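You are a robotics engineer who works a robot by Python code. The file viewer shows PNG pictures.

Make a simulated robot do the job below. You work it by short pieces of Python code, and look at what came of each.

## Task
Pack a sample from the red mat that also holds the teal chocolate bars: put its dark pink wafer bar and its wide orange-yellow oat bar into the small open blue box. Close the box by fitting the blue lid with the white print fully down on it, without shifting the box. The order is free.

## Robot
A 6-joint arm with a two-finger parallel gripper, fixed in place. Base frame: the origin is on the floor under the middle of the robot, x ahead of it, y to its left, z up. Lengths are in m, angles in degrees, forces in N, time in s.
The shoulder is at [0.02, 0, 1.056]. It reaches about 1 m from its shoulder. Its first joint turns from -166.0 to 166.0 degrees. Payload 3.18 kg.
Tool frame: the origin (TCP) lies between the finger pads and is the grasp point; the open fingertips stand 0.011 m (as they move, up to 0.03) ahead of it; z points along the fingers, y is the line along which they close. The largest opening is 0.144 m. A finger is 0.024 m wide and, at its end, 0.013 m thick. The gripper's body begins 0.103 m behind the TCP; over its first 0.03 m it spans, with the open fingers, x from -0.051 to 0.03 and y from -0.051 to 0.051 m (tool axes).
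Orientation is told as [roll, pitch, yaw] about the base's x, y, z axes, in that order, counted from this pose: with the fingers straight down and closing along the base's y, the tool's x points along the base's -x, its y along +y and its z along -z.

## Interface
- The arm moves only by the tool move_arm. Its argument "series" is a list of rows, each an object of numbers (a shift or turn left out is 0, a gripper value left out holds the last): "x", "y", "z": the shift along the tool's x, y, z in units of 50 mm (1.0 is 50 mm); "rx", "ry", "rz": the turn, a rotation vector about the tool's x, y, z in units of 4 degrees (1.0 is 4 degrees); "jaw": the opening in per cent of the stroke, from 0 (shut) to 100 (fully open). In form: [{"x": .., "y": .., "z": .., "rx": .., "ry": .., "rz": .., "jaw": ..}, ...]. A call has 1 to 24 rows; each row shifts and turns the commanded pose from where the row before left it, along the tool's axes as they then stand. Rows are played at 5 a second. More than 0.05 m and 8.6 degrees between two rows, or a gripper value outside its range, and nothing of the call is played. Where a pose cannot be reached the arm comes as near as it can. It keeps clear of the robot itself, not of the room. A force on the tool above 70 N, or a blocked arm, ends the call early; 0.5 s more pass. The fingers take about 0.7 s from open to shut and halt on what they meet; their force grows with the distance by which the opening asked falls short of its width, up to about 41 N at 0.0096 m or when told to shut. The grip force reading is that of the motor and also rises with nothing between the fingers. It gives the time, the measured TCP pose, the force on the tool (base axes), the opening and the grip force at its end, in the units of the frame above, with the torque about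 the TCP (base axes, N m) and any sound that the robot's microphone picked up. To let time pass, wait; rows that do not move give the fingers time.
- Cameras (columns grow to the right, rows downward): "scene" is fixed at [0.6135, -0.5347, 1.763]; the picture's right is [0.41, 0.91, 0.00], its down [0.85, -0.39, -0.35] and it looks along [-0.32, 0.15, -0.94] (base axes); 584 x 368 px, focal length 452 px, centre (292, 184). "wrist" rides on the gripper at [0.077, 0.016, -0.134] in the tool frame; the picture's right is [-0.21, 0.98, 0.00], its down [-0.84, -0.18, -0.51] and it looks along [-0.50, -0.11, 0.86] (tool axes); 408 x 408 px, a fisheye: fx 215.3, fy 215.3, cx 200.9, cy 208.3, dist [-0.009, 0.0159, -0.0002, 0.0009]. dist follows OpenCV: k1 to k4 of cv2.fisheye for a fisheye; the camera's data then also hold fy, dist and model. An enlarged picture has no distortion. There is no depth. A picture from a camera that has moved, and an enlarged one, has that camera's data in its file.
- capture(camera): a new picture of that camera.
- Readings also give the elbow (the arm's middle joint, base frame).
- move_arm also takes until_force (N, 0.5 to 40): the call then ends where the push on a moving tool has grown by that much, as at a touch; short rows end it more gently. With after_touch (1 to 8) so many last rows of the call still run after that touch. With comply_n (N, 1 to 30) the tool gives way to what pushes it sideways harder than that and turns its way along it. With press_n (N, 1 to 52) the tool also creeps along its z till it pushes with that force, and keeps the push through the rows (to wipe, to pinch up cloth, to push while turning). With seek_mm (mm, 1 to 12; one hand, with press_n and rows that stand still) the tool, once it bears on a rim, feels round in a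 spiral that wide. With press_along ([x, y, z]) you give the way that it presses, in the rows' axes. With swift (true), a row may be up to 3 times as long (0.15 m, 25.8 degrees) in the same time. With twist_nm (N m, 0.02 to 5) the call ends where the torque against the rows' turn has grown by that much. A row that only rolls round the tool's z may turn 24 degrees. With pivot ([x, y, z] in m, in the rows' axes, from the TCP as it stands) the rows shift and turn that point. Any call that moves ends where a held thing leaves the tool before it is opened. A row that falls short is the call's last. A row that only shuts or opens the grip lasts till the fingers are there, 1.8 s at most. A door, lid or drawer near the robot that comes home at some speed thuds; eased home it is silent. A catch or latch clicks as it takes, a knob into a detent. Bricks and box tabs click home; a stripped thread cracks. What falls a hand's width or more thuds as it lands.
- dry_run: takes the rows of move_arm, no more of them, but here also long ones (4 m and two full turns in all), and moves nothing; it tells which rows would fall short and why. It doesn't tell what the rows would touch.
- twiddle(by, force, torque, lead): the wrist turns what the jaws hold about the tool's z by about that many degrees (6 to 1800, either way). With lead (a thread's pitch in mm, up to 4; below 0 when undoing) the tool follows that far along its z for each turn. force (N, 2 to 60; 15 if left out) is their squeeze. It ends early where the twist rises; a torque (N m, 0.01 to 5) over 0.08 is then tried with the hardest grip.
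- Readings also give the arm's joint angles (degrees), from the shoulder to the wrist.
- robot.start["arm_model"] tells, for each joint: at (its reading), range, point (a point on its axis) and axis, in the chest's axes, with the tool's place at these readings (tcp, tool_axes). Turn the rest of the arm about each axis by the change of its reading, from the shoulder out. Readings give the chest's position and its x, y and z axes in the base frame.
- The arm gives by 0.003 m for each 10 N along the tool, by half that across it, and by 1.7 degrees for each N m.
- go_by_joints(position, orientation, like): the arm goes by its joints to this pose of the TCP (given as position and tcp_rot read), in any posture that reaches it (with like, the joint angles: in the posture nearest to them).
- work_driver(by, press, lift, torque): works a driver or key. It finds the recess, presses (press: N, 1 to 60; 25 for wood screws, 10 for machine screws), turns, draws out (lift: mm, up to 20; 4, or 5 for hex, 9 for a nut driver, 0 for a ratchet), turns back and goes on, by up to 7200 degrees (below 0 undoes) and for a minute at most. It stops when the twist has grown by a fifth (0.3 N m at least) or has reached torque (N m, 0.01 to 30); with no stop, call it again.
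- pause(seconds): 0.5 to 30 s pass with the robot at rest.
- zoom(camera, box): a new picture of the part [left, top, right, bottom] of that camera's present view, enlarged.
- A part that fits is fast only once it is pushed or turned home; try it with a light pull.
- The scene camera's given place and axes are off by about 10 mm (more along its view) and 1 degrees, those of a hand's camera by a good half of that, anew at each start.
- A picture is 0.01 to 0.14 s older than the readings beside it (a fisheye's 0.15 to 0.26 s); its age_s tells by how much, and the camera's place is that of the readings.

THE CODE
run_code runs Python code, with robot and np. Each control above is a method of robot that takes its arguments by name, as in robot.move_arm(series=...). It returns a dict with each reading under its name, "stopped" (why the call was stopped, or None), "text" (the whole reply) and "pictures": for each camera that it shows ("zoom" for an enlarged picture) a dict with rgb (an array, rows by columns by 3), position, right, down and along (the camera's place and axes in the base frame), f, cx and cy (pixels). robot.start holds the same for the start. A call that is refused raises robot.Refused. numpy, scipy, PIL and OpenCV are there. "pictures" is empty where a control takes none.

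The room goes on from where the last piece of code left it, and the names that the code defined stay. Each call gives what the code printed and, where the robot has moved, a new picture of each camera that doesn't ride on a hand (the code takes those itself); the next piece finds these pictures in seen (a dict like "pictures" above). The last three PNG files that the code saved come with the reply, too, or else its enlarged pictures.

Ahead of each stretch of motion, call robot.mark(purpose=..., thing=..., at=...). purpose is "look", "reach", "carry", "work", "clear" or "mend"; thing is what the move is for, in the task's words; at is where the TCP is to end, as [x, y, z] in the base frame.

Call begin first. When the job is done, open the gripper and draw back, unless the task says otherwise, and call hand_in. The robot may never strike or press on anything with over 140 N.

Request:
begin()

```text
The code runs in /workdir/runs/start0.
clock: 0.0
position: [0.439, -0.027, 0.9566]
tcp_rot: [0.0, -0.1, 0.0]
force: [-0.1, -0.6, 0.3]
moment: [-0.01, -0.01, 0.01]
opening: 0.1436
finger_force: 0.0
joint angles: [3.7, 16.1, 0.0, 116.8, 0.0, 47.1, -3.7]
elbow: [0.1652, -0.009, 1.4253]
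chest position: [0.0, -0.0008, 1.0565]
chest axes: [[1.0, 0.0, 0.0], [0.0, 1.0, 0.0], [0.0, 0.0, 1.0]]
at 0 s; pictures: scene
```

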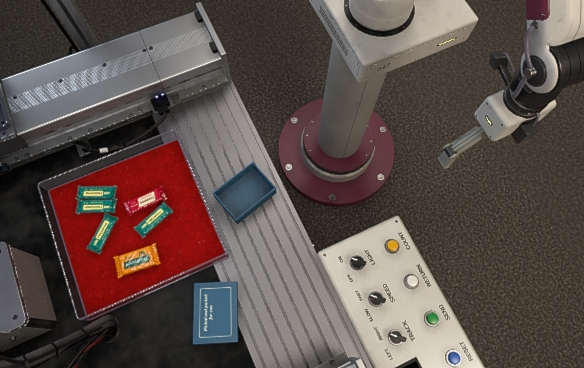

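```python
print(robot.start.keys())
print(robot.start['arm_model'])
print({k:v for k,v in robot.start['pictures']['scene'].items() if k!='rgb'})
from PIL import Image
def save(p,name,s=1):
    im=Image.fromarray(p['rgb'])
    if s!=1: im=im.resize((im.width*s,im.height*s),Image.BICUBIC)
    im.save(name)
z1=robot.zoom(camera='scene',box=[60,160,200,290])['pictures']['zoom']
z2=robot.zoom(camera='scene',box=[195,150,295,235])['pictures']['zoom']
z3=robot.zoom(camera='scene',box=[165,270,265,355])['pictures']['zoom']
for z in (z1,z2,z3): print(z['rgb'].shape,{k:v for k,v in z.items() if k!='rgb'})
```

```text
dict_keys(['stopped', 'text', 'clock', 'position', 'tcp_rot', 'force', 'moment', 'opening', 'finger_force', 'joint angles', 'elbow', 'chest position', 'chest axes', 'pictures', 'arm_model'])
{'at': [3.75, 16.14, 0.0, 116.76, 0.0, 47.1, -3.74], 'range': [[-164.0, 164.0], [-84.0, 118.0], [0.0, 0.0], [2.0, 147.0], [-164.0, 164.0], [-115.0, 55.0], [-172.0, 172.0]], 'point': [[0.02, 0.0, -0.1684], [0.02, 0.0, 0.0], [0.0527, -0.0021, 0.1134], [0.1658, -0.0095, 0.3673], [0.2705, -0.0164, 0.3221], [0.4378, -0.0274, 0.1663], [0.4378, -0.0274, 0.0963]], 'axis': [[0.0, 0.0, -1.0], [0.0654, 0.9979, 0.0], [0.0, 0.0, 0.0], [0.0654, 0.9979, 0.0], [0.7311, -0.0479, -0.6806], [0.0653, 0.9979, 0.0], [0.0002, 0.0, -1.0]], 'slides': [False, False, False, False, False, False, False], 'tcp': [0.4379, -0.0274, -0.0997], 'tool_axes': [[-1.0, 0.0, -0.0002], [0.0, 1.0, 0.0], [0.0002, 0.0, -1.0]]}
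{'position': array([ 0.6135, -0.5347,  1.763 ]), 'right': array([0.4142, 0.9102, 0.    ]), 'down': array([ 0.8517, -0.3875, -0.3527]), 'along': array([-0.3211,  0.1461, -0.9357]), 'f': 452.5, 'cx': 292.0, 'cy': 184.0, 'age_s': 0.035}
(368, 584, 3) {'position': array([ 0.6135, -0.5347,  1.763 ]), 'right': array([0.4142, 0.9102, 0.    ]), 'down': array([ 0.8517, -0.3875, -0.3527]), 'along': array([-0.3211,  0.1461, -0.9357]), 'f': 1281.0, 'cx': 750.6, 'cy': 67.9, 'age_s': 0.035}
(368, 584, 3) {'position': array([ 0.6135, -0.5347,  1.763 ]), 'right': array([0.4142, 0.9102, 0.    ]), 'down': array([ 0.8517, -0.3875, -0.3527]), 'along': array([-0.3211,  0.1461, -0.9357]), 'f': 1959.2, 'cx': 495.5, 'cy': 147.2, 'age_s': 0.035}
(368, 584, 3) {'position': array([ 0.6135, -0.5347,  1.763 ]), 'right': array([0.4142, 0.9102, 0.    ]), 'down': array([ 0.8517, -0.3875, -0.3527]), 'along': array([-0.3211,  0.1461, -0.9357]), 'f': 1959.2, 'cx': 625.4, 'cy': -372.3, 'age_s': 0.035}
at 0 s; pictures: 002_zoom.png, 003_zoom.png, 004_zoom.png
```

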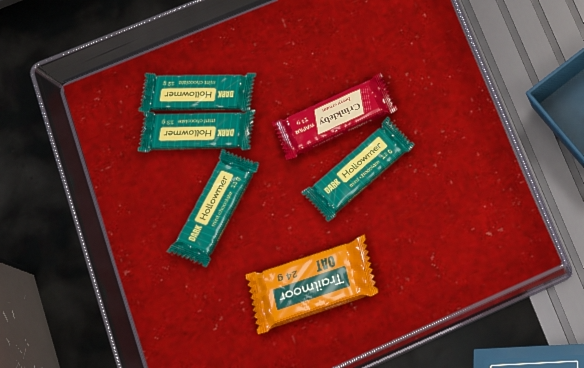

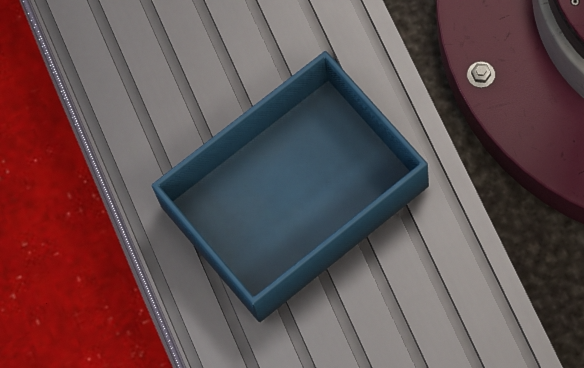

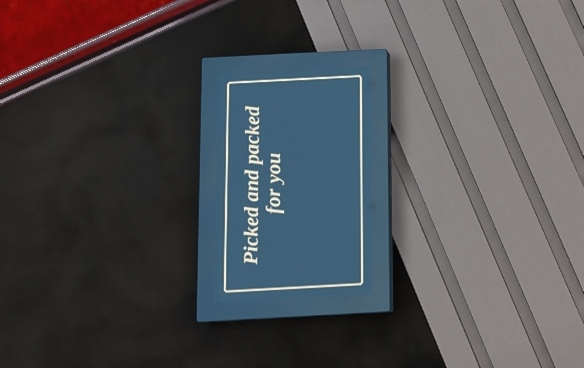

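```python
w0=robot.capture(camera='wrist')['pictures']['wrist']
print({k:v for k,v in w0.items() if k!='rgb'})
save(w0,'w0.png',2)
s0=robot.capture(camera='scene')['pictures']['scene']
save(s0,'s0.png',3)
def ray(p,u,v):
    import cv2
    if p.get('model')=='fisheye' or 'dist' in p:
        K=np.array([[p['f'],0,p['cx']],[0,p.get('fy',p['f']),p['cy']],[0,0,1.]])
        xy=cv2.fisheye.undistortPoints(np.array([[[u,v]]],float),K,np.array(p['dist'],float))[0,0]
    else:
        xy=((u-p['cx'])/p['f'],(v-p['cy'])/p['f'])
    d=p['right']*xy[0]+p['down']*xy[1]+p['along']
    return np.array(p['position']),d/np.linalg.norm(d)
def atz(p,u,v,z):
    o,d=ray(p,u,v); return o+d*(z-o[2])/d[2]
np.set_printoptions(precision=4,suppress=True)
for z in (0.7,0.8,0.9):
    print(z)
    for n,(u,v) in dict(box=(245,192),lid=(215,313),pink=(145,200),oat=(137,261),panel=(400,300)).items():
        print(n,atz(s0,u,v,z))
```

```text
{'position': array([ 0.3609, -0.0124,  1.0888]), 'right': array([ 0.2096,  0.9778, -0.0017]), 'down': array([ 0.8421, -0.1796,  0.5084]), 'along': array([ 0.4969, -0.1081, -0.8611]), 'f': 215.3, 'cx': 200.9, 'cy': 208.3, 'fy': 215.3, 'dist': array([-0.009 ,  0.0159, -0.0002,  0.0009]), 'model': 'fisheye', 'age_s': 0.225}
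0.7
box [ 0.2196 -0.4842  0.7   ]
lid [ 0.4609 -0.657   0.7   ]
pink [ 0.1364 -0.7178  0.7   ]
oat [ 0.274 -0.782  0.7  ]
panel [ 0.6095 -0.2612  0.7   ]
0.8
box [ 0.2566 -0.489   0.8   ]
lid [ 0.4752 -0.6455  0.8   ]
pink [ 0.1813 -0.7005  0.8   ]
oat [ 0.3059 -0.7587  0.8   ]
panel [ 0.6098 -0.2869  0.8   ]
0.9
box [ 0.2937 -0.4937  0.9   ]
lid [ 0.4896 -0.634   0.9   ]
pink [ 0.2262 -0.6833  0.9   ]
oat [ 0.3378 -0.7354  0.9   ]
panel [ 0.6102 -0.3127  0.9   ]
at 0 s; pictures: w0.png, s0.png
```

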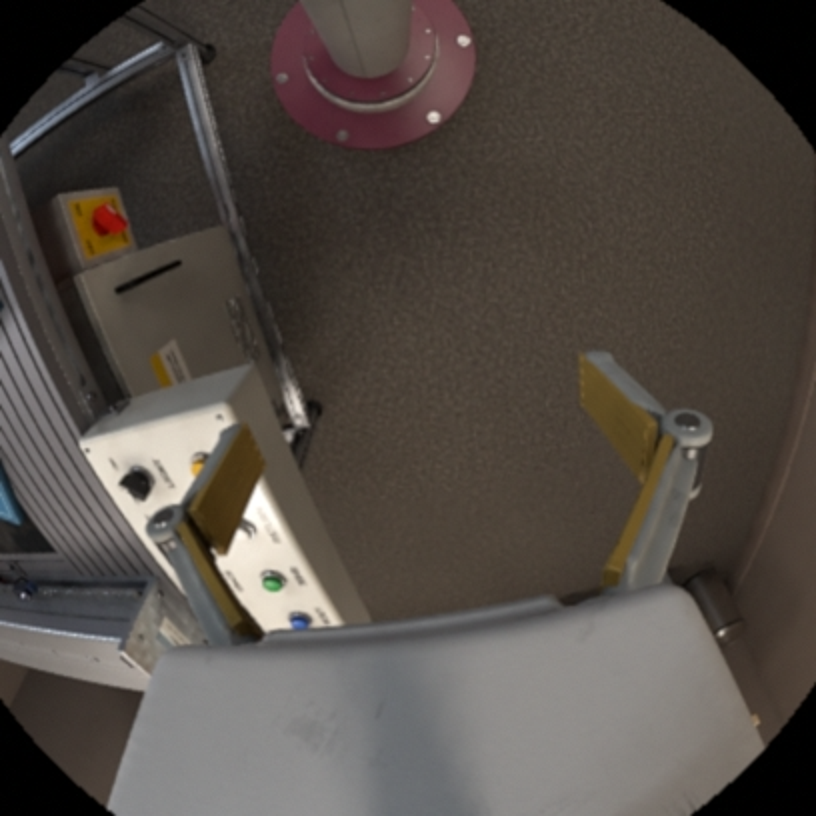

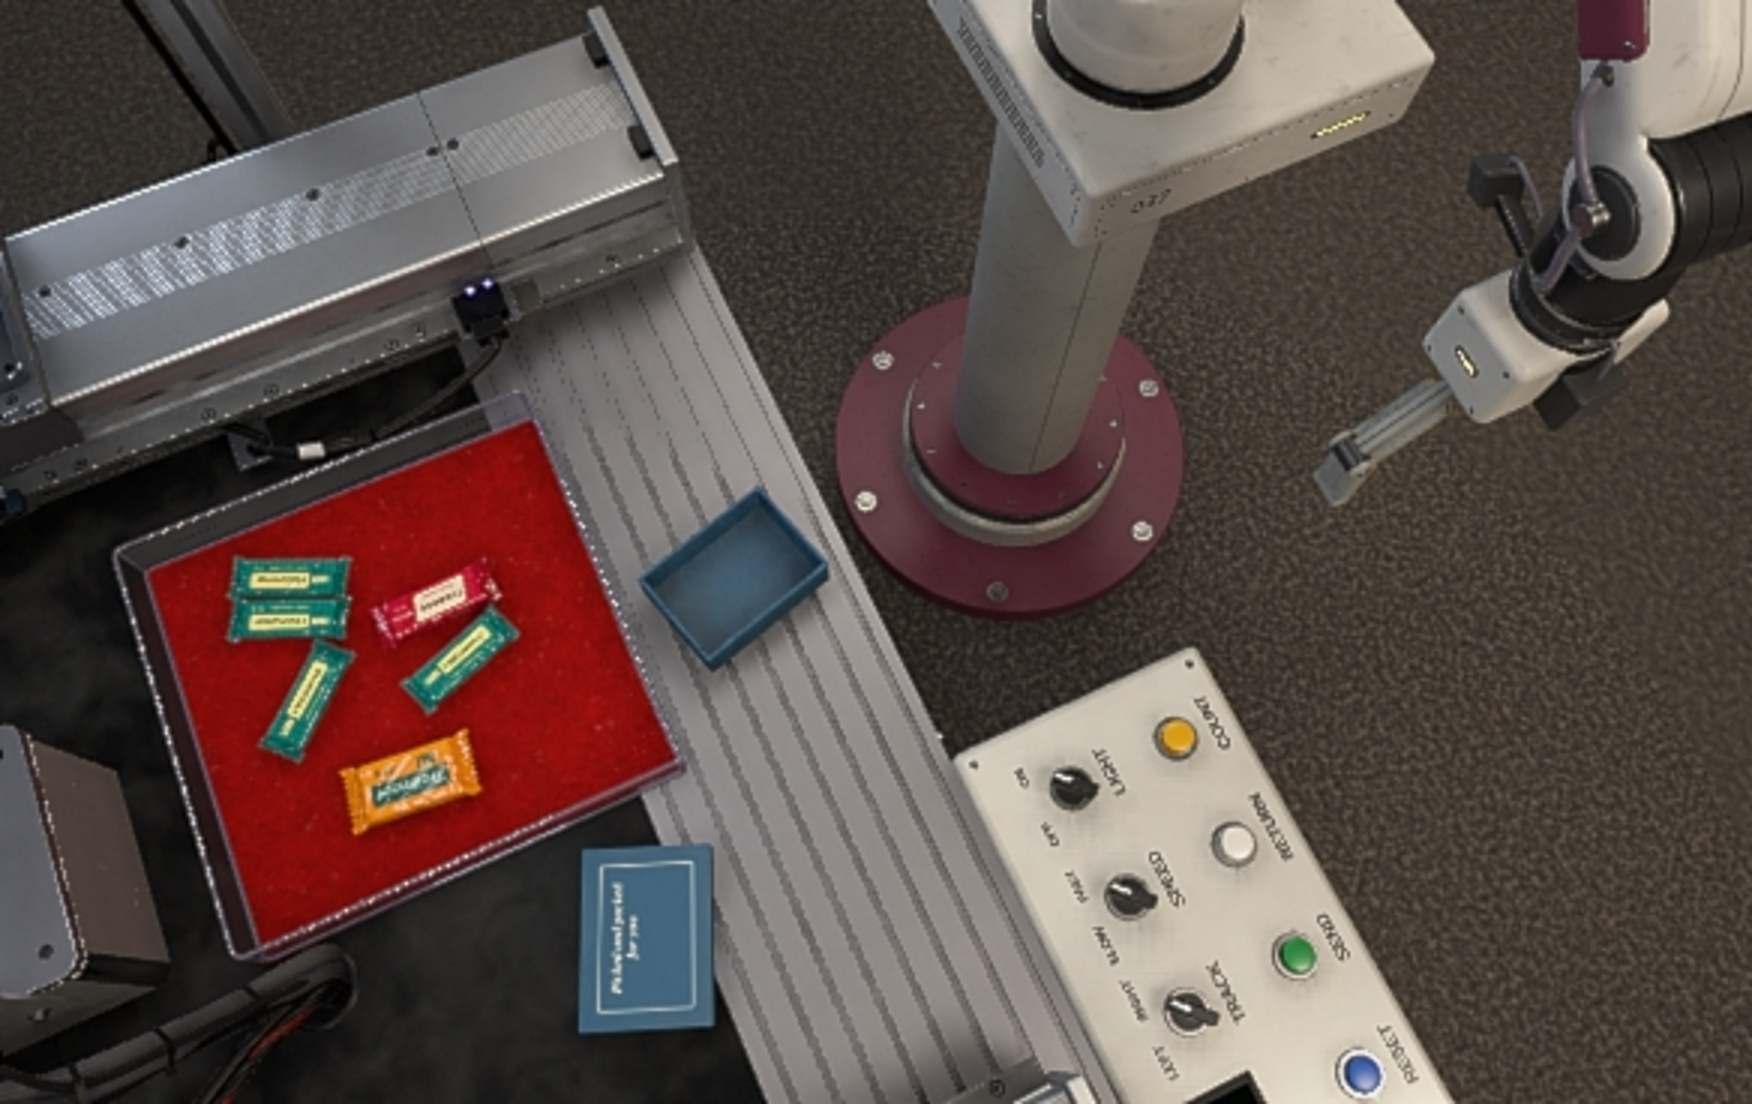

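```python
def tri(obs):
    A=np.zeros((3,3));b=np.zeros(3);R=[]
    for p,u,v in obs:
        o,d=ray(p,u,v);M=np.eye(3)-np.outer(d,d);A+=M;b+=M@o;R.append((o,M))
    x=np.linalg.solve(A,b)
    return x,[round(float(np.linalg.norm(M@(x-o))),4) for o,M in R]
for n,a,b in [('light',(1073,787),(136,483)),('green',(1296,955),(272,581)),('blue',(1362,1074),(300,622)),('scr',(973,765),(88,450)),('scr2',(1190,664),(220,417)),('lid',(713,1025),(20,522))]:
    print(n,tri([(s0,a[0]/3,a[1]/3),(w0,b[0]/2,b[1]/2)]))
zw=robot.zoom(camera='wrist',box=[0,180,130,360])['pictures']['zoom']
print({k:v for k,v in zw.items() if k!='rgb'})
save(zw,'zw.png',2)
z4=robot.zoom(camera='scene',box=[280,300,400,368])['pictures']['zoom']
save(z4,'z4.png',2)
z5=robot.zoom(camera='scene',box=[400,0,584,184])['pictures']['zoom']
save(z5,'z5.png',2)
```

```text
light (array([ 0.5222, -0.3237,  0.8134]), [0.0195, 0.0195])
green (array([ 0.679 , -0.2362,  0.8107]), [0.0158, 0.0158])
blue (array([ 0.7605, -0.2352,  0.8115]), [0.0151, 0.0151])
scr (array([ 0.4804, -0.3797,  0.8003]), [0.022, 0.022])
scr2 (array([ 0.4762, -0.202 ,  0.807 ]), [0.0196, 0.0196])
lid (array([ 0.5654, -0.6156,  0.8004]), [0.0209, 0.0209])
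{'position': array([ 0.3609, -0.0124,  1.0888]), 'right': array([ 0.2096,  0.9778, -0.0017]), 'down': array([ 0.8421, -0.1796,  0.5084]), 'along': array([ 0.4969, -0.1081, -0.8611]), 'f': 174.7, 'cx': 374.6, 'cy': 33.0, 'age_s': 0.225}
at 0 s; pictures: zw.png, z4.png, z5.png
```

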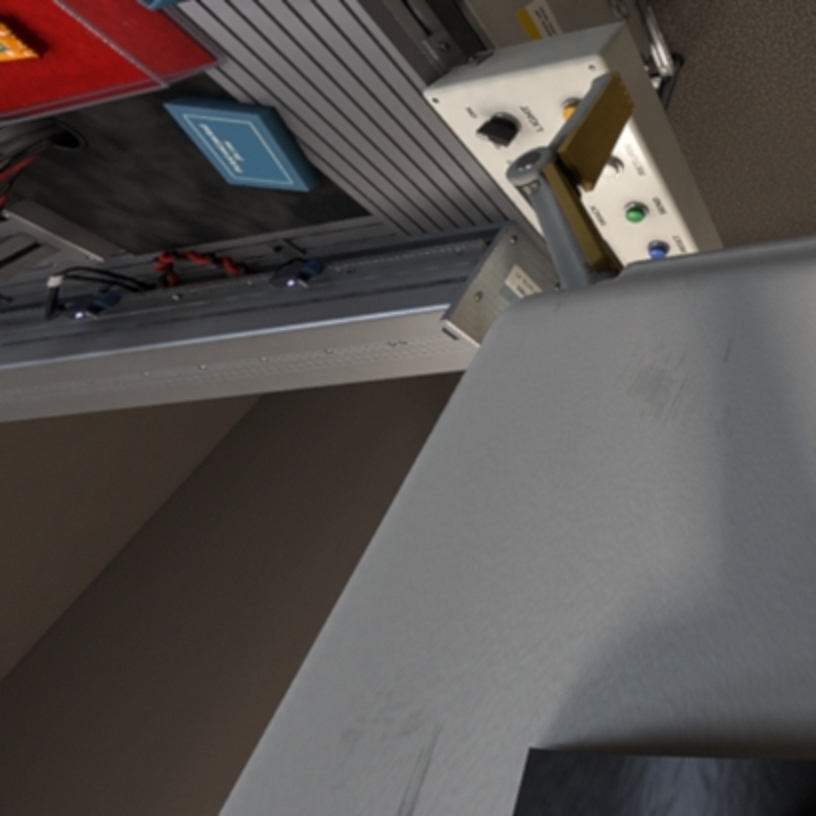

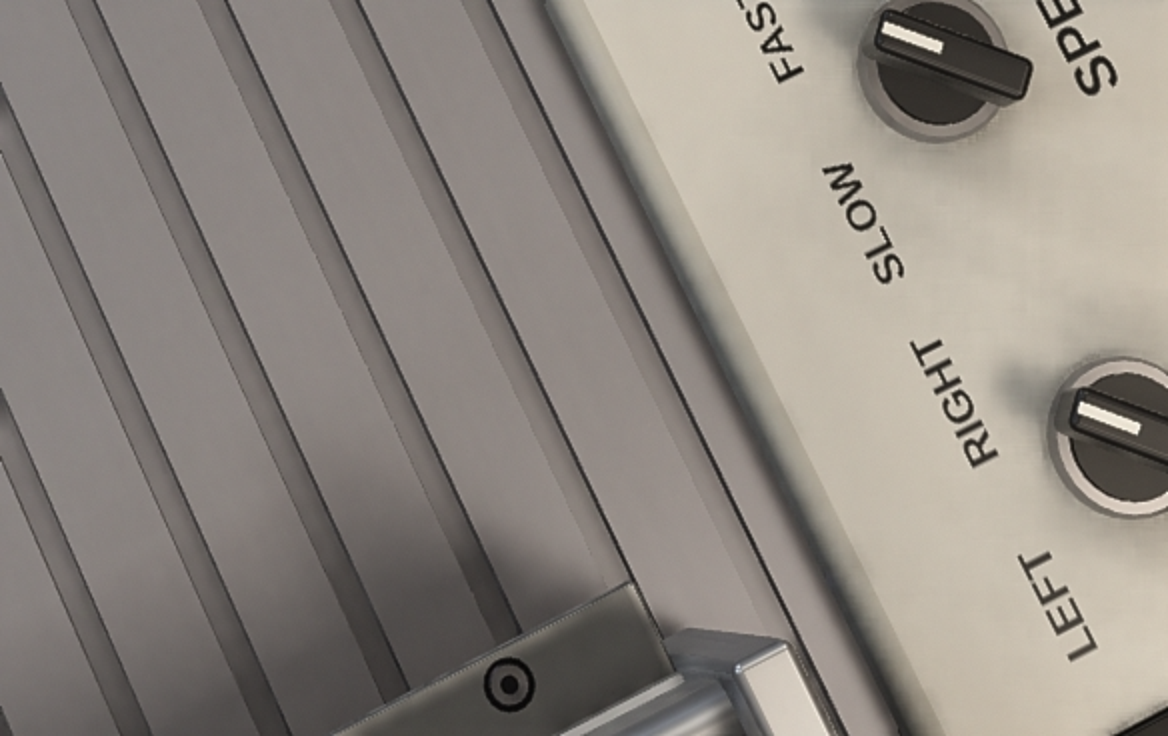

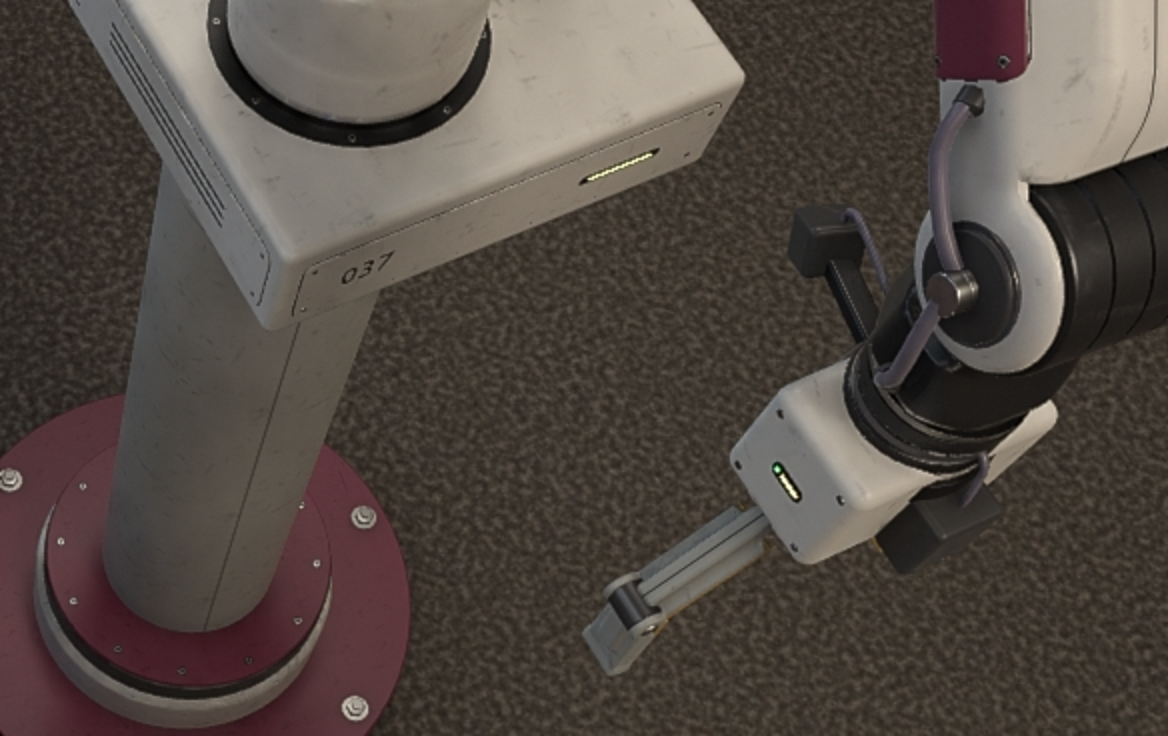

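```python
import cv2
def proj(p,X):
    X=np.atleast_2d(np.array(X,float))-p['position']
    c=np.stack([X@p['right'],X@p['down'],X@p['along']],1)
    if 'dist' in p:
        r=np.hypot(c[:,0],c[:,1]);th=np.arctan2(r,c[:,2]);k=p['dist']
        td=th*(1+k[0]*th**2+k[1]*th**4+k[2]*th**6+k[3]*th**8)
        s=td/np.maximum(r,1e-9)
        return np.stack([p['f']*s*c[:,0]+p['cx'],p['fy']*s*c[:,1]+p['cy']],1)
    return np.stack([p['f']*c[:,0]/c[:,2]+p['cx'],p['f']*c[:,1]/c[:,2]+p['cy']],1)
print(proj(s0,[[0,0,0],[0.02,0,0],[0.439,-0.105,0.9456]])*3, proj(w0,[[0,0,0],[0.02,0,0],[0.439,-0.099,0.9456],[0.439,0.045,0.9456]])*2)
zb=robot.zoom(camera='scene',box=[270,95,405,210])['pictures']['zoom'];save(zb,'zb.png',2)
zwb=robot.zoom(camera='wrist',box=[125,0,245,90])['pictures']['zoom'];save(zwb,'zwb.png',2)
zwl=robot.zoom(camera='wrist',box=[0,170,70,270])['pictures']['zoom'];save(zwl,'zwl.png',2)
```

```text
[[1040.0297  475.8968]
 [1046.441   487.6961]
 [1365.8064  510.7775]] [[375.5549  50.7344]
 [377.3362  57.8612]
 [239.372  436.9285]
 [588.8983 371.9882]]
at 0 s; pictures: zb.png, zwb.png, zwl.png
```

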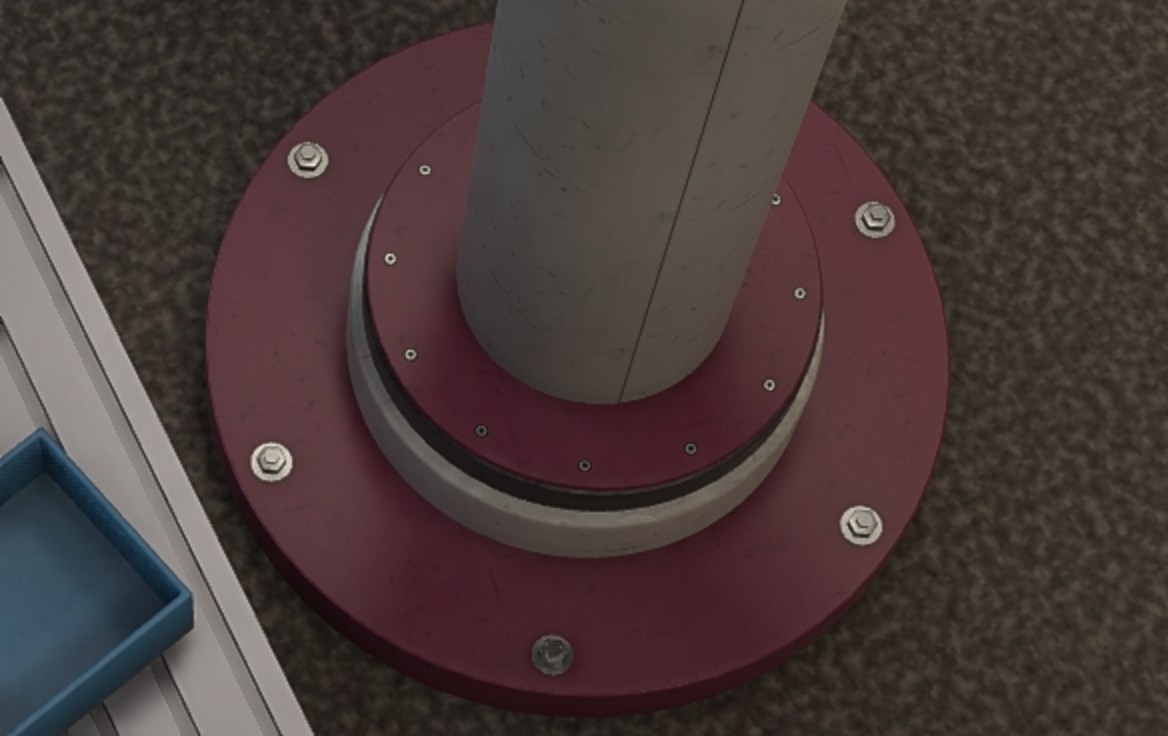

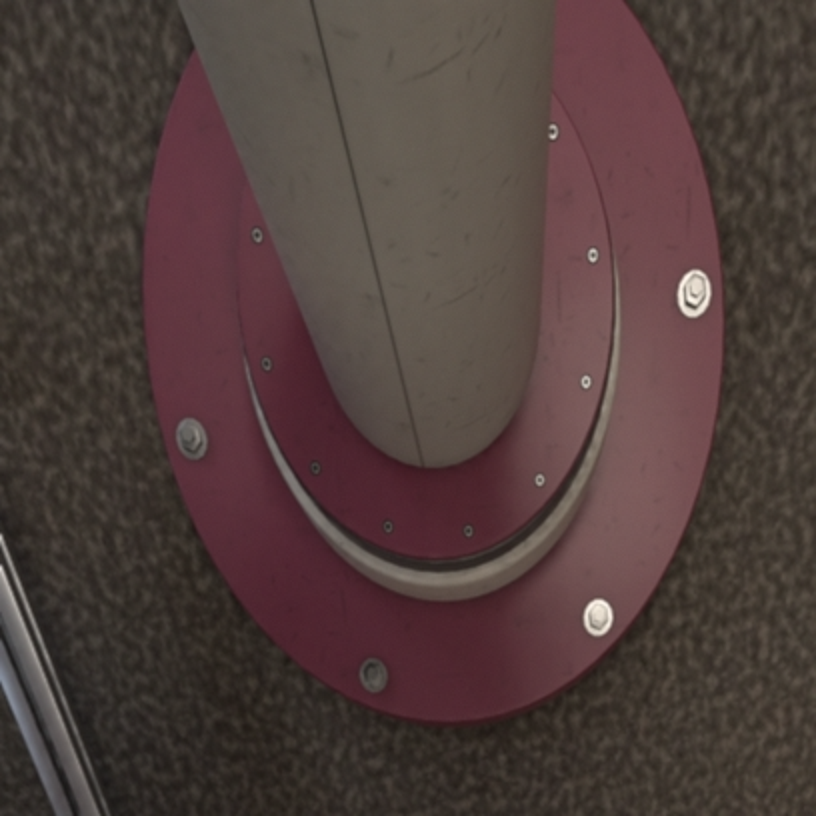

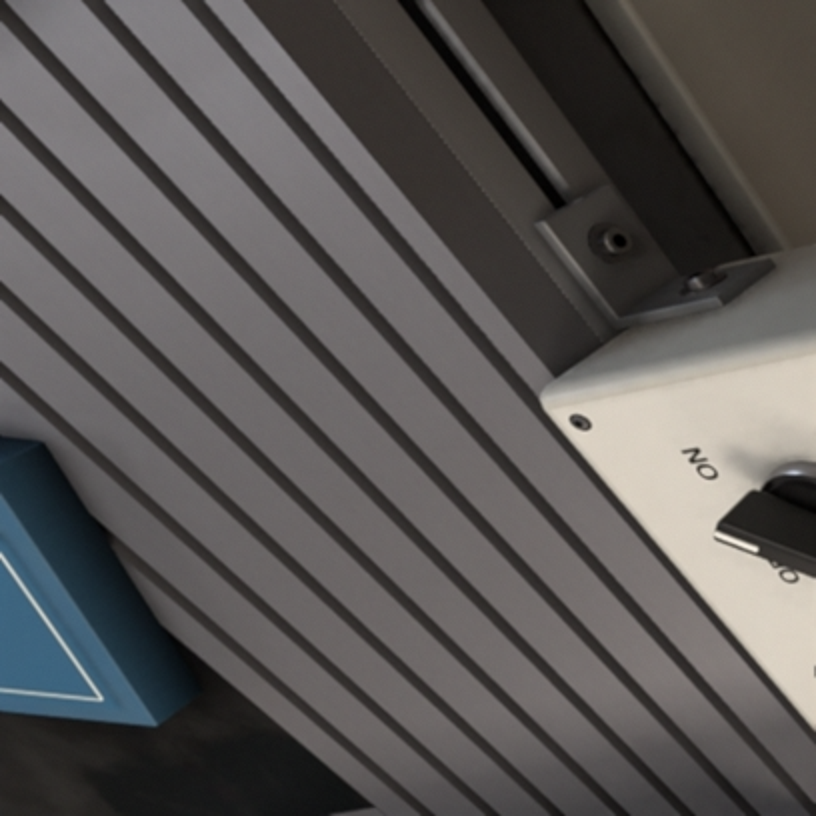

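```python
for uv in [(308,159),(272,461),(552,655),(861,525),(875,219)]: print(atz(zb,uv[0]/2,uv[1]/2,0.04))
print()
for uv in [(191,438),(373,675),(598,617),(694,293)]: print(atz(zwb,uv[0]/2,uv[1]/2,0.04))
zp=robot.zoom(camera='scene',box=[305,205,480,368])['pictures']['zoom'];save(zp,'zp.png',2)
zwp=robot.zoom(camera='wrist',box=[35,190,175,325])['pictures']['zoom'];save(zwp,'zwp.png',2)
save(z3,'z3.png',2)
```

```text
[-0.2418 -0.1343  0.04  ]
[-0.0515 -0.2469  0.04  ]
[ 0.142  -0.1411  0.04  ]
[0.145  0.0777 0.04  ]
[-0.0443  0.1907  0.04  ]

[ 0.0171 -0.2246  0.04  ]
[ 0.2038 -0.12    0.04  ]
[0.2064 0.094  0.04  ]
[0.0233 0.2024 0.04  ]
at 0 s; pictures: zp.png, zwp.png, z3.png
```

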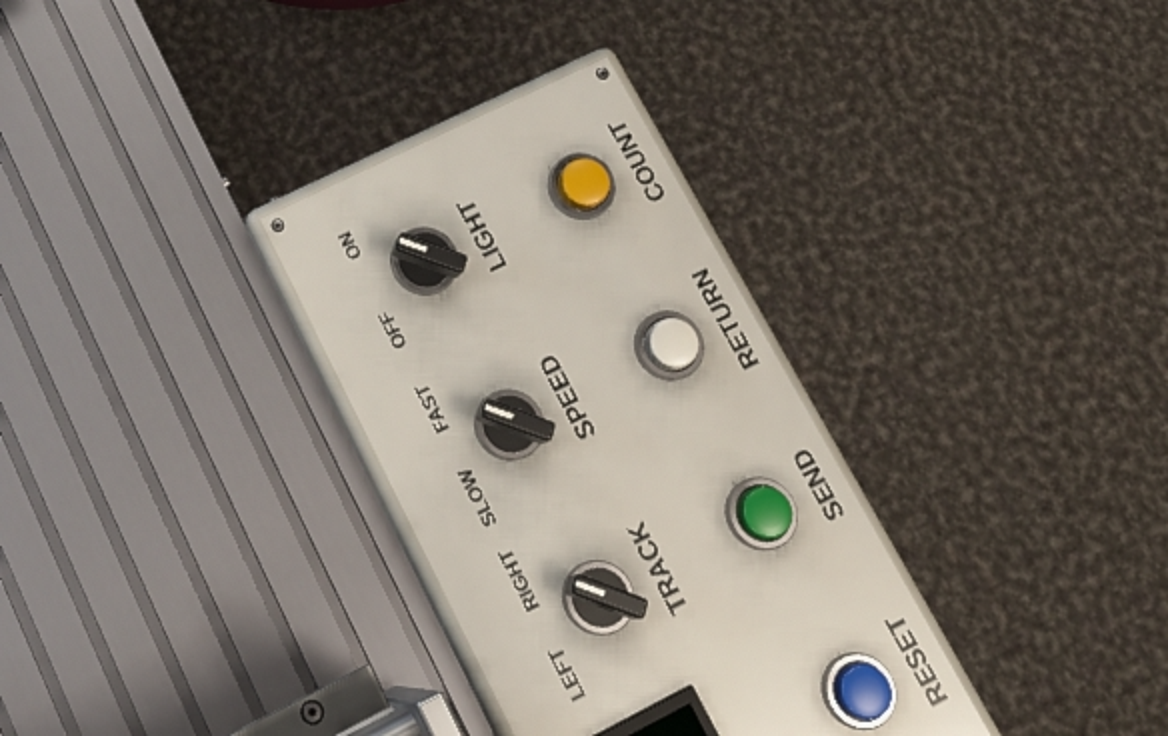

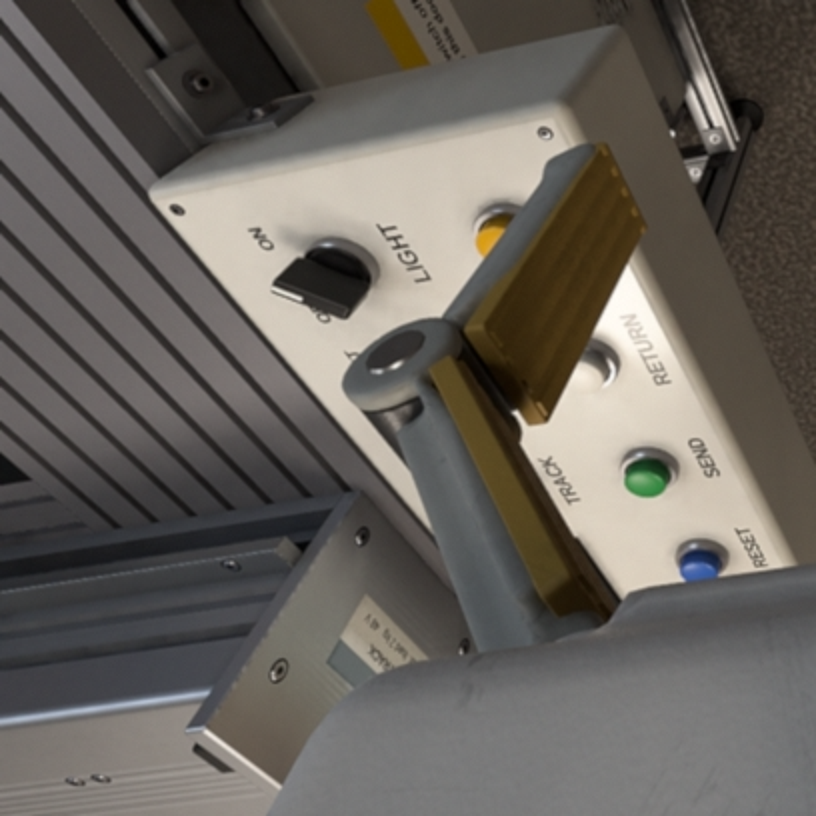

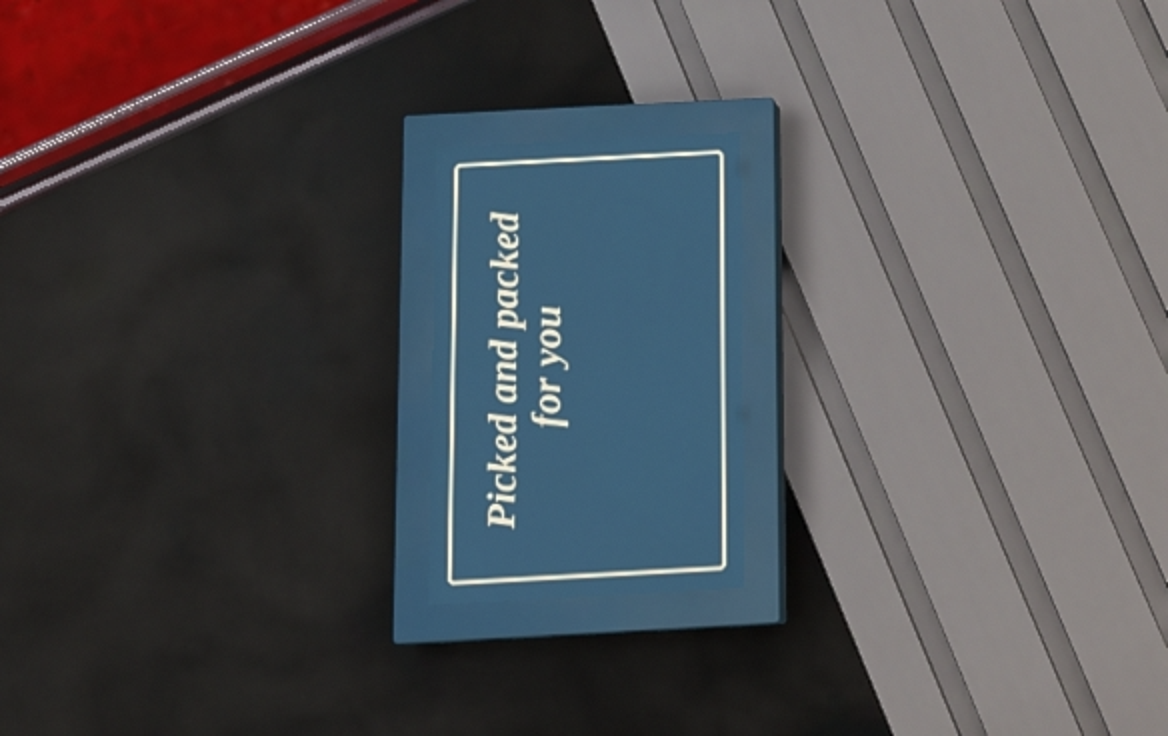

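```python
from scipy.spatial.transform import Rotation as Rot
from scipy.optimize import least_squares
def corr(p,c):
    # c: 6-vector in camera axes (shift m, rotvec rad)
    R=np.stack([p['right'],p['down'],p['along']],1)
    U,_,Vt=np.linalg.svd(R);R=U@Vt
    R2=R@Rot.from_rotvec(c[3:]).as_matrix()
    q=dict(p);q['position']=np.array(p['position'])+R@c[:3];q['right'],q['down'],q['along']=R2.T
    return q
def iss(p): return abs(p['position'][2]-1.763)<1e-3
OBS={}
def add(n,p,u,v,s=2): OBS.setdefault(n,[]).append((p,u/s,v/s))
for n,uv in zip(['b1','b2','b3','b4','b5'],[(308,159),(272,461),(552,655),(861,525),(875,219)]): add(n,zb,*uv)
for n,uv in zip(['b2','b3','b4','b5'],[(191,438),(373,675),(598,617),(694,293)]): add(n,zwb,*uv)
add('ps1',zp,278,225);add('ps1',zwp,177,209);add('ps1',zwl,580,422)
add('ps2',zp,602,73);add('ps2',zwp,545,133)
add('green',zp,767,512);add('green',zwp,646,480)
add('blue',zp,866,691);add('blue',zwp,699,568)
add('lf_br',z3,725,568);add('lf_br',zwl,102,699)
add('l_br',z3,780,623);add('l_br',zwl,156,726)
add('l_tr',z3,774,99);add('l_tr',zwl,8,452) if False else None
del OBS['l_tr']
def BA(verbose=True):
    names=[n for n in OBS if not (n[0]=='b' and n[1].isdigit()) and len(OBS[n])>1]
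    x0=[np.zeros(12),[0.02,0.213,0.04]]+[tri(OBS[n])[0] for n in names]
    x0=np.concatenate(x0)
    def res(x,show=False):
        cs,cw=x[:6],x[6:12];r=[cs[:3]/np.array([.01,.01,.02]),cs[3:]/0.0175,cw[:3]/np.array([.005,.005,.008]),cw[3:]/0.01,[(x[12]-0.02)/0.01]]
        P={n:x[15+3*i:18+3*i] for i,n in enumerate(names)}
        for i,a in enumerate([-150,-90,-30,30,90]):
            P['b%d'%(i+1)]=np.array([x[12]+x[13]*np.cos(np.radians(a)),x[13]*np.sin(np.radians(a)),x[14]])
        for n in P:
            es=[]
            for p,u,v in OBS[n]:
                q=corr(p,cs if iss(p) else cw)
                e=(proj(q,P[n])[0]-[u,v])/np.hypot(0.6,p['f']*(0.0003 if iss(p) else 0.0012))
                r.append(e);es.append(round(float(np.linalg.norm(e)),1))
            if show: print(n,P[n],es)
        return P if show else np.concatenate(r)
    s=least_squares(res,x0,loss='soft_l1',f_scale=2)
    sd=np.sqrt(np.diag(np.linalg.inv(s.jac.T@s.jac)))
    print('scene',s.x[:3],np.degrees(s.x[3:6]),'sd',sd[:3],np.degrees(sd[3:6]));print('wrist',s.x[6:9],np.degrees(s.x[9:12]),'sd',sd[6:9],np.degrees(sd[9:12]),s.x[12:15])
    P=res(s.x,True)
    return s.x[:6],s.x[6:12],P
CS,CW,P=BA()
def C(p): return corr(p,CS if iss(p) else CW)
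print(proj(C(z5),[0.439,-0.105,0.9456])*2)
for z in (P['l_br'][2],):
    L=np.array([atz(C(z3),u/2,v/2,z) for u,v in [(405,116),(774,99),(780,623),(393,643)]]);print('lid',L,np.linalg.norm(L-np.roll(L,1,0),axis=1))
    L=np.array([atz(C(z2),u,v,z+.01) for u,v in [(152,186),(327,51),(427,163),(252,303)]]);print('box',L,np.linalg.norm(L-np.roll(L,1,0),axis=1))
    L=np.array([atz(C(z1),u,v,z-.015) for u,v in [(274,122),(381,73),(398,111),(288,160)]]);print('pink',L,np.linalg.norm(L-np.roll(L,1,0),axis=1))
    L=np.array([atz(C(z1),u,v,z-.015) for u,v in [(245,275),(364,234),(379,292),(258,335)]]);print('oat',L,np.linalg.norm(L-np.roll(L,1,0),axis=1))
```

```text
scene [0.0125 0.016  0.0069] [-1.1756  1.1665 -1.0152] sd [0.0083 0.0086 0.0154] [0.3137 0.2215 0.109 ]
wrist [ 0.0019 -0.001  -0.0065] [-0.1965  0.8868 -0.1879] sd [0.004  0.0046 0.0078] [0.3238 0.1728 0.1601] [0.0113 0.2206 0.0083]
ps1 [ 0.5047 -0.3704  0.7959] [0.1, 0.3, 0.2]
ps2 [ 0.501  -0.1946  0.7963] [0.2, 0.2]
green [ 0.7105 -0.2269  0.8078] [0.1, 0.1]
blue [ 0.793  -0.225   0.8086] [0.2, 0.3]
lf_br [ 0.5765 -0.6105  0.7998] [0.1, 0.1]
l_br [ 0.5926 -0.6034  0.7999] [0.1, 0.1]
b1 [-0.1798 -0.1103  0.0083] [0.6]
b2 [ 0.0113 -0.2206  0.0083] [0.3, 0.1]
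b3 [ 0.2024 -0.1103  0.0083] [0.8, 0.4]
b4 [0.2024 0.1103 0.0083] [0.3, 0.2]
b5 [0.0113 0.2206 0.0083] [0.6, 0.2]
[[593.7843 621.98  ]]
lid [[ 0.4508 -0.6427  0.7999]
 [ 0.4823 -0.5612  0.7999]
 [ 0.5927 -0.6034  0.7999]
 [ 0.561  -0.6853  0.7999]] [0.1182 0.0874 0.1182 0.0878]
box [[ 0.2857 -0.5391  0.8099]
 [ 0.2525 -0.4305  0.8099]
 [ 0.3294 -0.4072  0.8099]
 [ 0.3623 -0.5154  0.8099]] [0.0802 0.1135 0.0803 0.1131]
pink [[ 0.2207 -0.7275  0.7849]
 [ 0.2151 -0.6385  0.7849]
 [ 0.2505 -0.6364  0.7849]
 [ 0.2546 -0.7266  0.7849]] [0.0338 0.0891 0.0354 0.0903]
oat [[ 0.3276 -0.7823  0.7849]
 [ 0.3333 -0.6914  0.7849]
 [ 0.3797 -0.695   0.7849]
 [ 0.3743 -0.7863  0.7849]] [0.0469 0.0911 0.0466 0.0915]
at 0 s; pictures: none, as the robot has not moved
```

```python
za=robot.zoom(camera='scene',box=[0,220,150,368])['pictures']['zoom'];save(za,'za.png',2)
zt=robot.zoom(camera='scene',box=[20,110,260,330])['pictures']['zoom'];save(zt,'zt.png',2)
for z in (0.78,0.85,0.95,1.05):
    print(z,[atz(C(s0),u/3,v/3,z)[:2] for u,v in [(168,965),(85,960),(115,770),(345,970),(665,160),(480,300),(115,550),(525,395)]])
R0=np.diag([-1.,1,-1])
def Rm(rpy): return Rot.from_euler('xyz',rpy,degrees=True).as_matrix()@R0
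ST=dict(robot.start)
def rows_from(poses,p0,Rp):
    rows=[]
    for p,R,j in poses:
        d=Rp.T@(np.array(p)-p0)/0.05; rv=np.degrees(Rot.from_matrix(Rp.T@R).as_rotvec())/4
        r=dict(zip(['x','y','z','rx','ry','rz'],map(float,[*d,*rv])))
        if j is not None: r['jaw']=float(j)
        rows.append(r);p0=np.array(p);Rp=R
    return rows
print(robot.dry_run(series=rows_from([([0.39,-0.40,0.955],Rm([0,0,-55]),None),([0.354,-0.739,0.9],Rm([0,0,-93.5]),None),([0.354,-0.739,0.8],Rm([0,0,-93.5]),None),([0.308,-0.473,0.82],Rm([0,0,-73]),None),([0.235,-0.682,0.8],Rm([0,0,-87]),None),([0.522,-0.623,0.8],Rm([0,0,-21]),None)],np.array(ST['position']),Rm(ST['tcp_rot'])))['text'])
```

```text
0.78 [array([ 0.4067, -0.9269]), array([ 0.3811, -0.9768]), array([ 0.2616, -0.9279]), array([ 0.4578, -0.8192]), array([-0.0642, -0.3881]), array([ 0.0025, -0.5724]), array([ 0.0984, -0.8889]), array([ 0.0969, -0.567 ])]
0.85 [array([ 0.4228, -0.8981]), array([ 0.399 , -0.9445]), array([ 0.2882, -0.8991]), array([ 0.4702, -0.7983]), array([-0.0142, -0.3982]), array([ 0.0478, -0.5693]), array([ 0.1368, -0.8629]), array([ 0.1354, -0.5642])]
0.95 [array([ 0.4458, -0.8571]), array([ 0.4247, -0.8983]), array([ 0.3262, -0.858 ]), array([ 0.488 , -0.7683]), array([ 0.0573, -0.4126]), array([ 0.1124, -0.5647]), array([ 0.1915, -0.8258]), array([ 0.1903, -0.5603])]
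1.05 [array([ 0.4688, -0.8161]), array([ 0.4503, -0.8521]), array([ 0.3641, -0.8169]), array([ 0.5057, -0.7384]), array([ 0.1289, -0.4271]), array([ 0.177 , -0.5602]), array([ 0.2463, -0.7886]), array([ 0.2452, -0.5563])]
would fall short: row 1, 2, 3, 4, 5, 6 (row 1: joint 5 at its end (1 is at the shoulder); short by 0.024 m and 3.0 degrees; no clear posture reaches the last pose from here; it does with the tool turned by [-27.0, -12.0, 0.0] degrees about the base axes)
at 0 s; pictures: scene, za.png, zt.png
```

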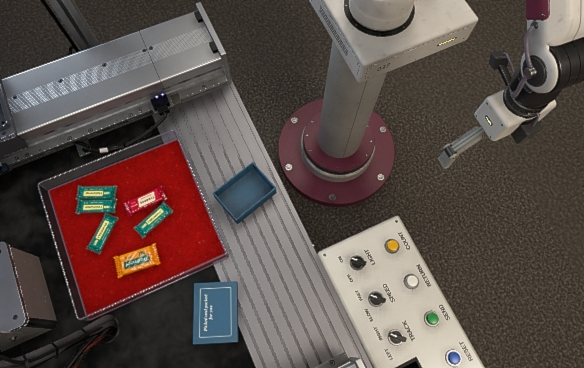

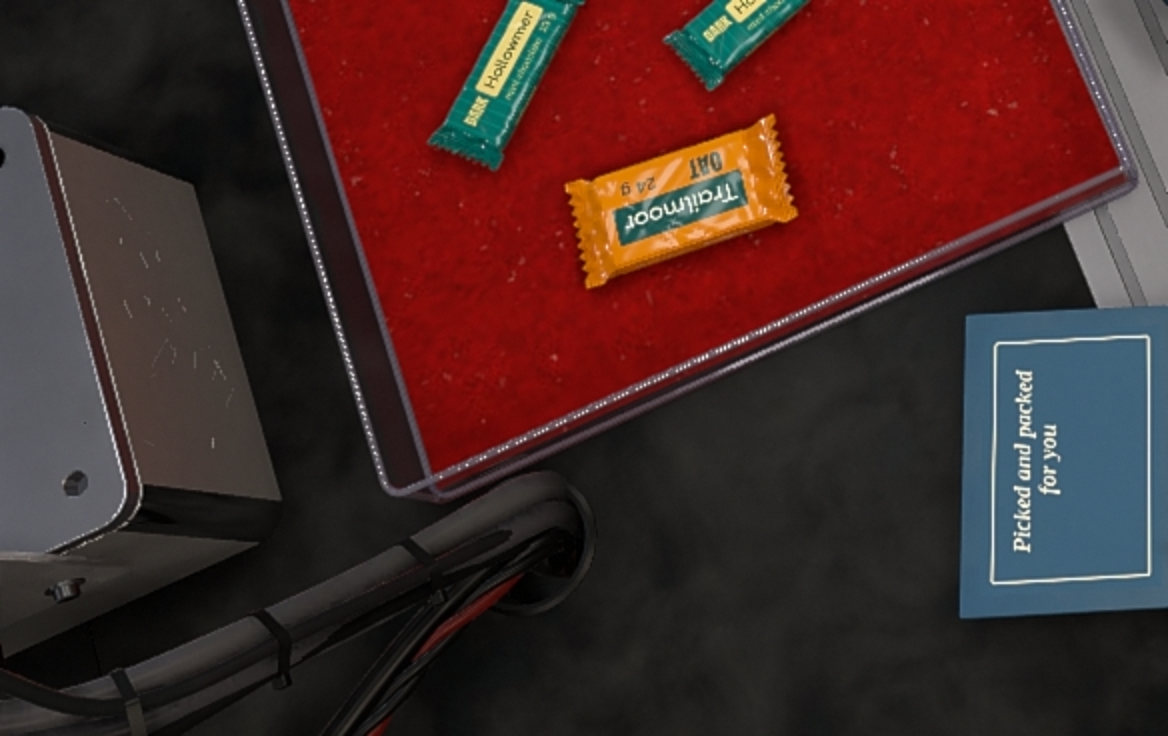

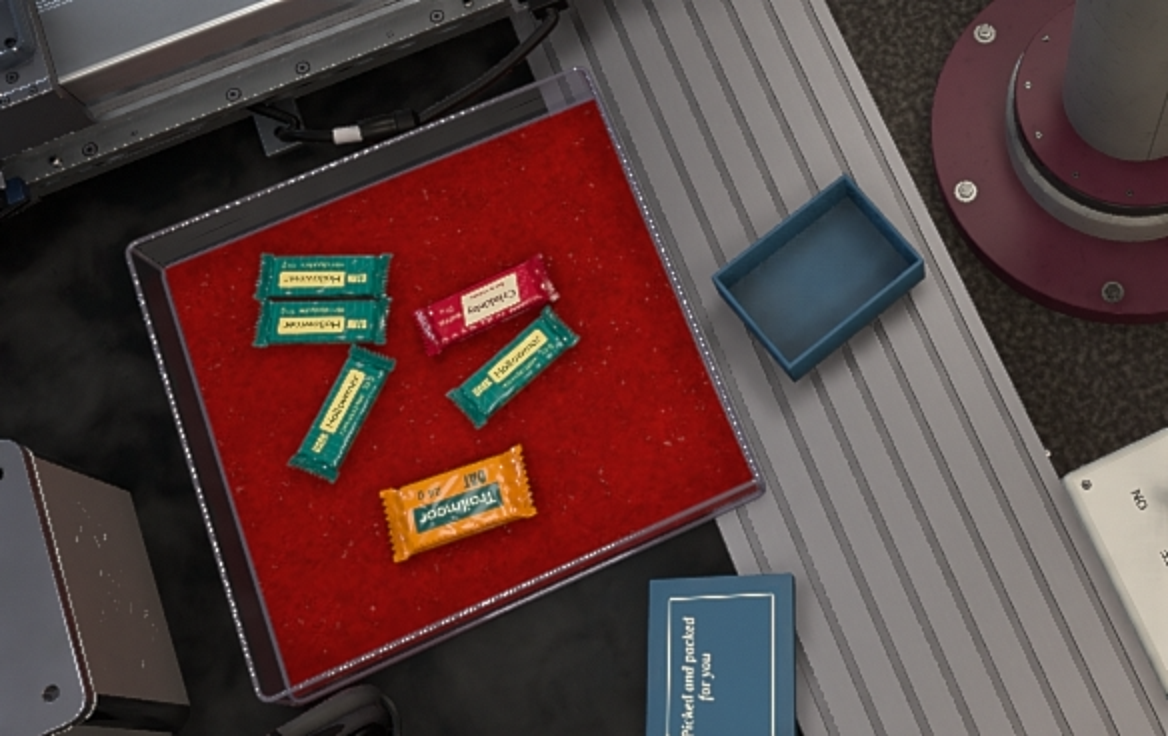

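```python
AM=robot.start['arm_model'];CH=np.array(robot.start['chest position'])
def FK(q):
    R=np.eye(3);t=np.zeros(3);pts=[]
    for i in range(7):
        a=np.array(AM['axis'][i]);p=np.array(AM['point'][i])
        pts.append(R@p+t+CH)
        if np.linalg.norm(a)<.5: continue
        Ri=Rot.from_rotvec(a/np.linalg.norm(a)*np.radians(q[i]-AM['at'][i])).as_matrix()
        t=t+R@(p-Ri@p);R=R@Ri
    return R@np.array(AM['tcp'])+t+CH,R@np.array(AM['tool_axes']).T,pts
def IK(p,R,q0=None):
    q0=np.array(AM['at'] if q0 is None else q0,float)
    def f(q):
        a,b,_=FK(q);return np.r_[(a-p)*100,Rot.from_matrix(b.T@R).as_rotvec()*30,q[2]]
    s=least_squares(f,q0);return s.x.round(1),round(s.cost,4)
for n,p,yaw,ts in [('way',[0.39,-0.40,0.955],-55,[0,5,10]),('oat',[0.354,-0.739,0.80],-93.5,[20,23,25,27,30]),('oat up',[0.354,-0.71,0.90],-93.5,[20,25,27]),('pink',[0.235,-0.69,0.80],-87,[5,8,10,12,15]),('pink up',[0.235,-0.68,0.9],-87,[10,12,15]),('box',[0.308,-0.473,0.82],-73,[0,12,25]),('box up',[0.308,-0.473,0.92],-73,[0,12,25]),('lid',[0.522,-0.623,0.8],-21,[20,22,25]),('lid up',[0.51,-0.62,0.88],-21,[22,25])]:
    for t in ts: print(n,t,*IK(np.array(p),Rm([0,-t,yaw]),[60,50,0,70,0,40,0]))
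```

```text
way 0 [47.2 31.9  0.  90.8  0.  57.3  7.8] 0.0
way 5 [46.8 29.   0.  96.2 -0.9 50.   8.8] 0.0
way 10 [ 46.4  26.3   0.  101.3  -2.2  42.5  10.1] 0.0
oat 20 [ 62.3  80.2  -0.   22.4 -11.7  60.7  35.4] 0.0
oat 23 [ 61.8  75.    0.   34.5 -15.2  51.6  39.2] 0.0
oat 25 [ 61.4  73.   -0.   39.7 -17.8  47.2  41.9] 0.0
oat 27 [ 61.1  71.4   0.   43.9 -20.8  43.4  44.9] 0.0
oat 30 [ 60.5  69.5   0.   49.2 -26.   38.4  50.3] 0.0
oat up 20 [ 61.2  63.8   0.   40.5 -12.3  59.2  37.1] 0.0
oat up 25 [ 60.3  59.6   0.   50.8 -17.7  49.6  42.4] 0.0
oat up 27 [ 59.9  58.3  -0.   54.2 -20.3  46.3  45. ] 0.0
pink 5 [72.2 67.5 -0.  47.4 -1.5 60.3 15.5] 0.0
pink 8 [71.9 64.7 -0.  53.8 -2.6 53.8 16.5] 0.0
pink 10 [71.7 63.1  0.  57.5 -3.4 49.8 17.3] 0.0
pink 12 [71.5 61.7  0.  61.  -4.4 45.9 18.3] 0.0
pink 15 [71.2 59.8  0.  65.7 -6.3 40.2 20.1] 0.0
pink up 10 [71.4 54.4 -0.  58.  -3.1 58.  17. ] 0.0
pink up 12 [71.2 52.8 -0.  61.5 -4.  54.2 17.8] 0.0
pink up 15 [70.9 50.7 -0.  66.3 -5.5 48.7 19.2] 0.0
box 0 [58.6 44.1 -0.  94.4 -0.  41.6 14.4] 0.0
box 12 [ 57.   39.3   0.  106.5  -8.5  22.9  23.4] 0.0
box 25 [ 55.   36.8   0.  117.8 101.   -7.6 -84.7] 0.0
box up 0 [58.6 35.5  0.  90.9 -0.  53.6 14.4] 0.0
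box up 12 [ 57.   29.4   0.  103.3  -5.6  35.8  20.2] 0.0
box up 25 [ 55.   25.1  -0.  115.4 -26.2  17.2  41.5] 0.0
lid 20 [ 54.7  75.5  -0.   32.7  13.3  55.8 -39.7] 0.0
lid 22 [ 55.1  73.2  -0.   38.2  15.6  51.2 -42.1] 0.0
lid 25 [ 55.7  70.7   0.   44.7  19.7  45.4 -46.2] 0.0
lid up 22 [ 55.8  65.    0.   42.   15.   55.6 -41.4] 0.0
lid up 25 [ 56.4  62.6   0.   48.1  18.6  50.1 -44.9] 0.0
at 0 s; pictures: none, as the robot has not moved
```

```python
from scipy.interpolate import PchipInterpolator
CMD={'p':np.array(ST['position']),'rpy':np.array([0,0,0.]),'jaw':100.}
LOG=[]
def show(r):
    print({k:r[k] for k in ('stopped','clock','position','tcp_rot','force','moment','opening','finger_force','joint angles') if k in r}, [ (k,r[k]) for k in r if 'sound' in k or 'heard' in k])
def plan(wps,v=0.04,w=6.0,nmin=3,jstep=25):
    # wps: list of (pos,rpy,jaw); smooth path through them
    A=[np.r_[CMD['p'],CMD['rpy'],CMD['jaw']]]
    for p,rpy,j in wps:
        A.append(np.r_[p,A[-1][3:6] if rpy is None else rpy,A[-1][6] if j is None else j])
    A=np.array(A,float);D=np.diff(A,axis=0)
    seg=np.maximum.reduce([np.linalg.norm(D[:,:3],axis=1)/v,np.linalg.norm(D[:,3:6],axis=1)/w,np.abs(D[:,6])/jstep])+1e-6
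    s=np.r_[0,np.cumsum(seg)];f=PchipInterpolator(s,A)
    n=int(min(24,max(nmin,np.ceil(s[-1]+2))))
    wt=np.minimum(1,np.minimum(np.arange(1,n+1),np.arange(n,0,-1))/3.)
    return f(np.cumsum(wt)/wt.sum()*s[-1])
def go(wps,v=0.04,w=6.0,nmin=3,dry=False,**kw):
    Q=plan(wps,v,w,nmin)
    usej=any(j is not None for _,_,j in wps)
    rows=rows_from([(q[:3],Rm(q[3:6]),np.clip(q[6],0,100) if usej else None) for q in Q],CMD['p'],Rm(CMD['rpy']))
    t=robot.dry_run(series=rows)['text']
    if dry or 'would fall short' in t:
        print('DRY',t);return None
    r=robot.move_arm(series=rows,**kw);LOG.append(r);show(r)
    CMD.update(p=Q[-1,:3],rpy=Q[-1,3:6],jaw=Q[-1,6])
    if r['stopped']: CMD.update(p=np.array(r['position']),rpy=np.array(r['tcp_rot']));print(r['text'])
    return r
robot.mark(purpose='reach',thing='wide orange-yellow oat bar',at=[0.354,-0.735,0.805])
r=go([([0.385,-0.45,0.955],[0,-12,-65],None)])
if r:
    w1=robot.capture(camera='wrist')['pictures']['wrist'];save(w1,'w1.png',2)
```

```text
{'stopped': None, 'clock': 3.2, 'position': [0.3829, -0.4509, 0.9549], 'tcp_rot': [0.1, -11.8, -64.9], 'force': [1.0, -0.1, 0.3], 'moment': [0.02, 0.0, -0.02], 'opening': 0.1436, 'finger_force': 0.2, 'joint angles': [49.9, 29.9, 0.0, 95.4, -4.2, 43.2, 17.7]} []
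at 3 s; pictures: scene, w1.png
```

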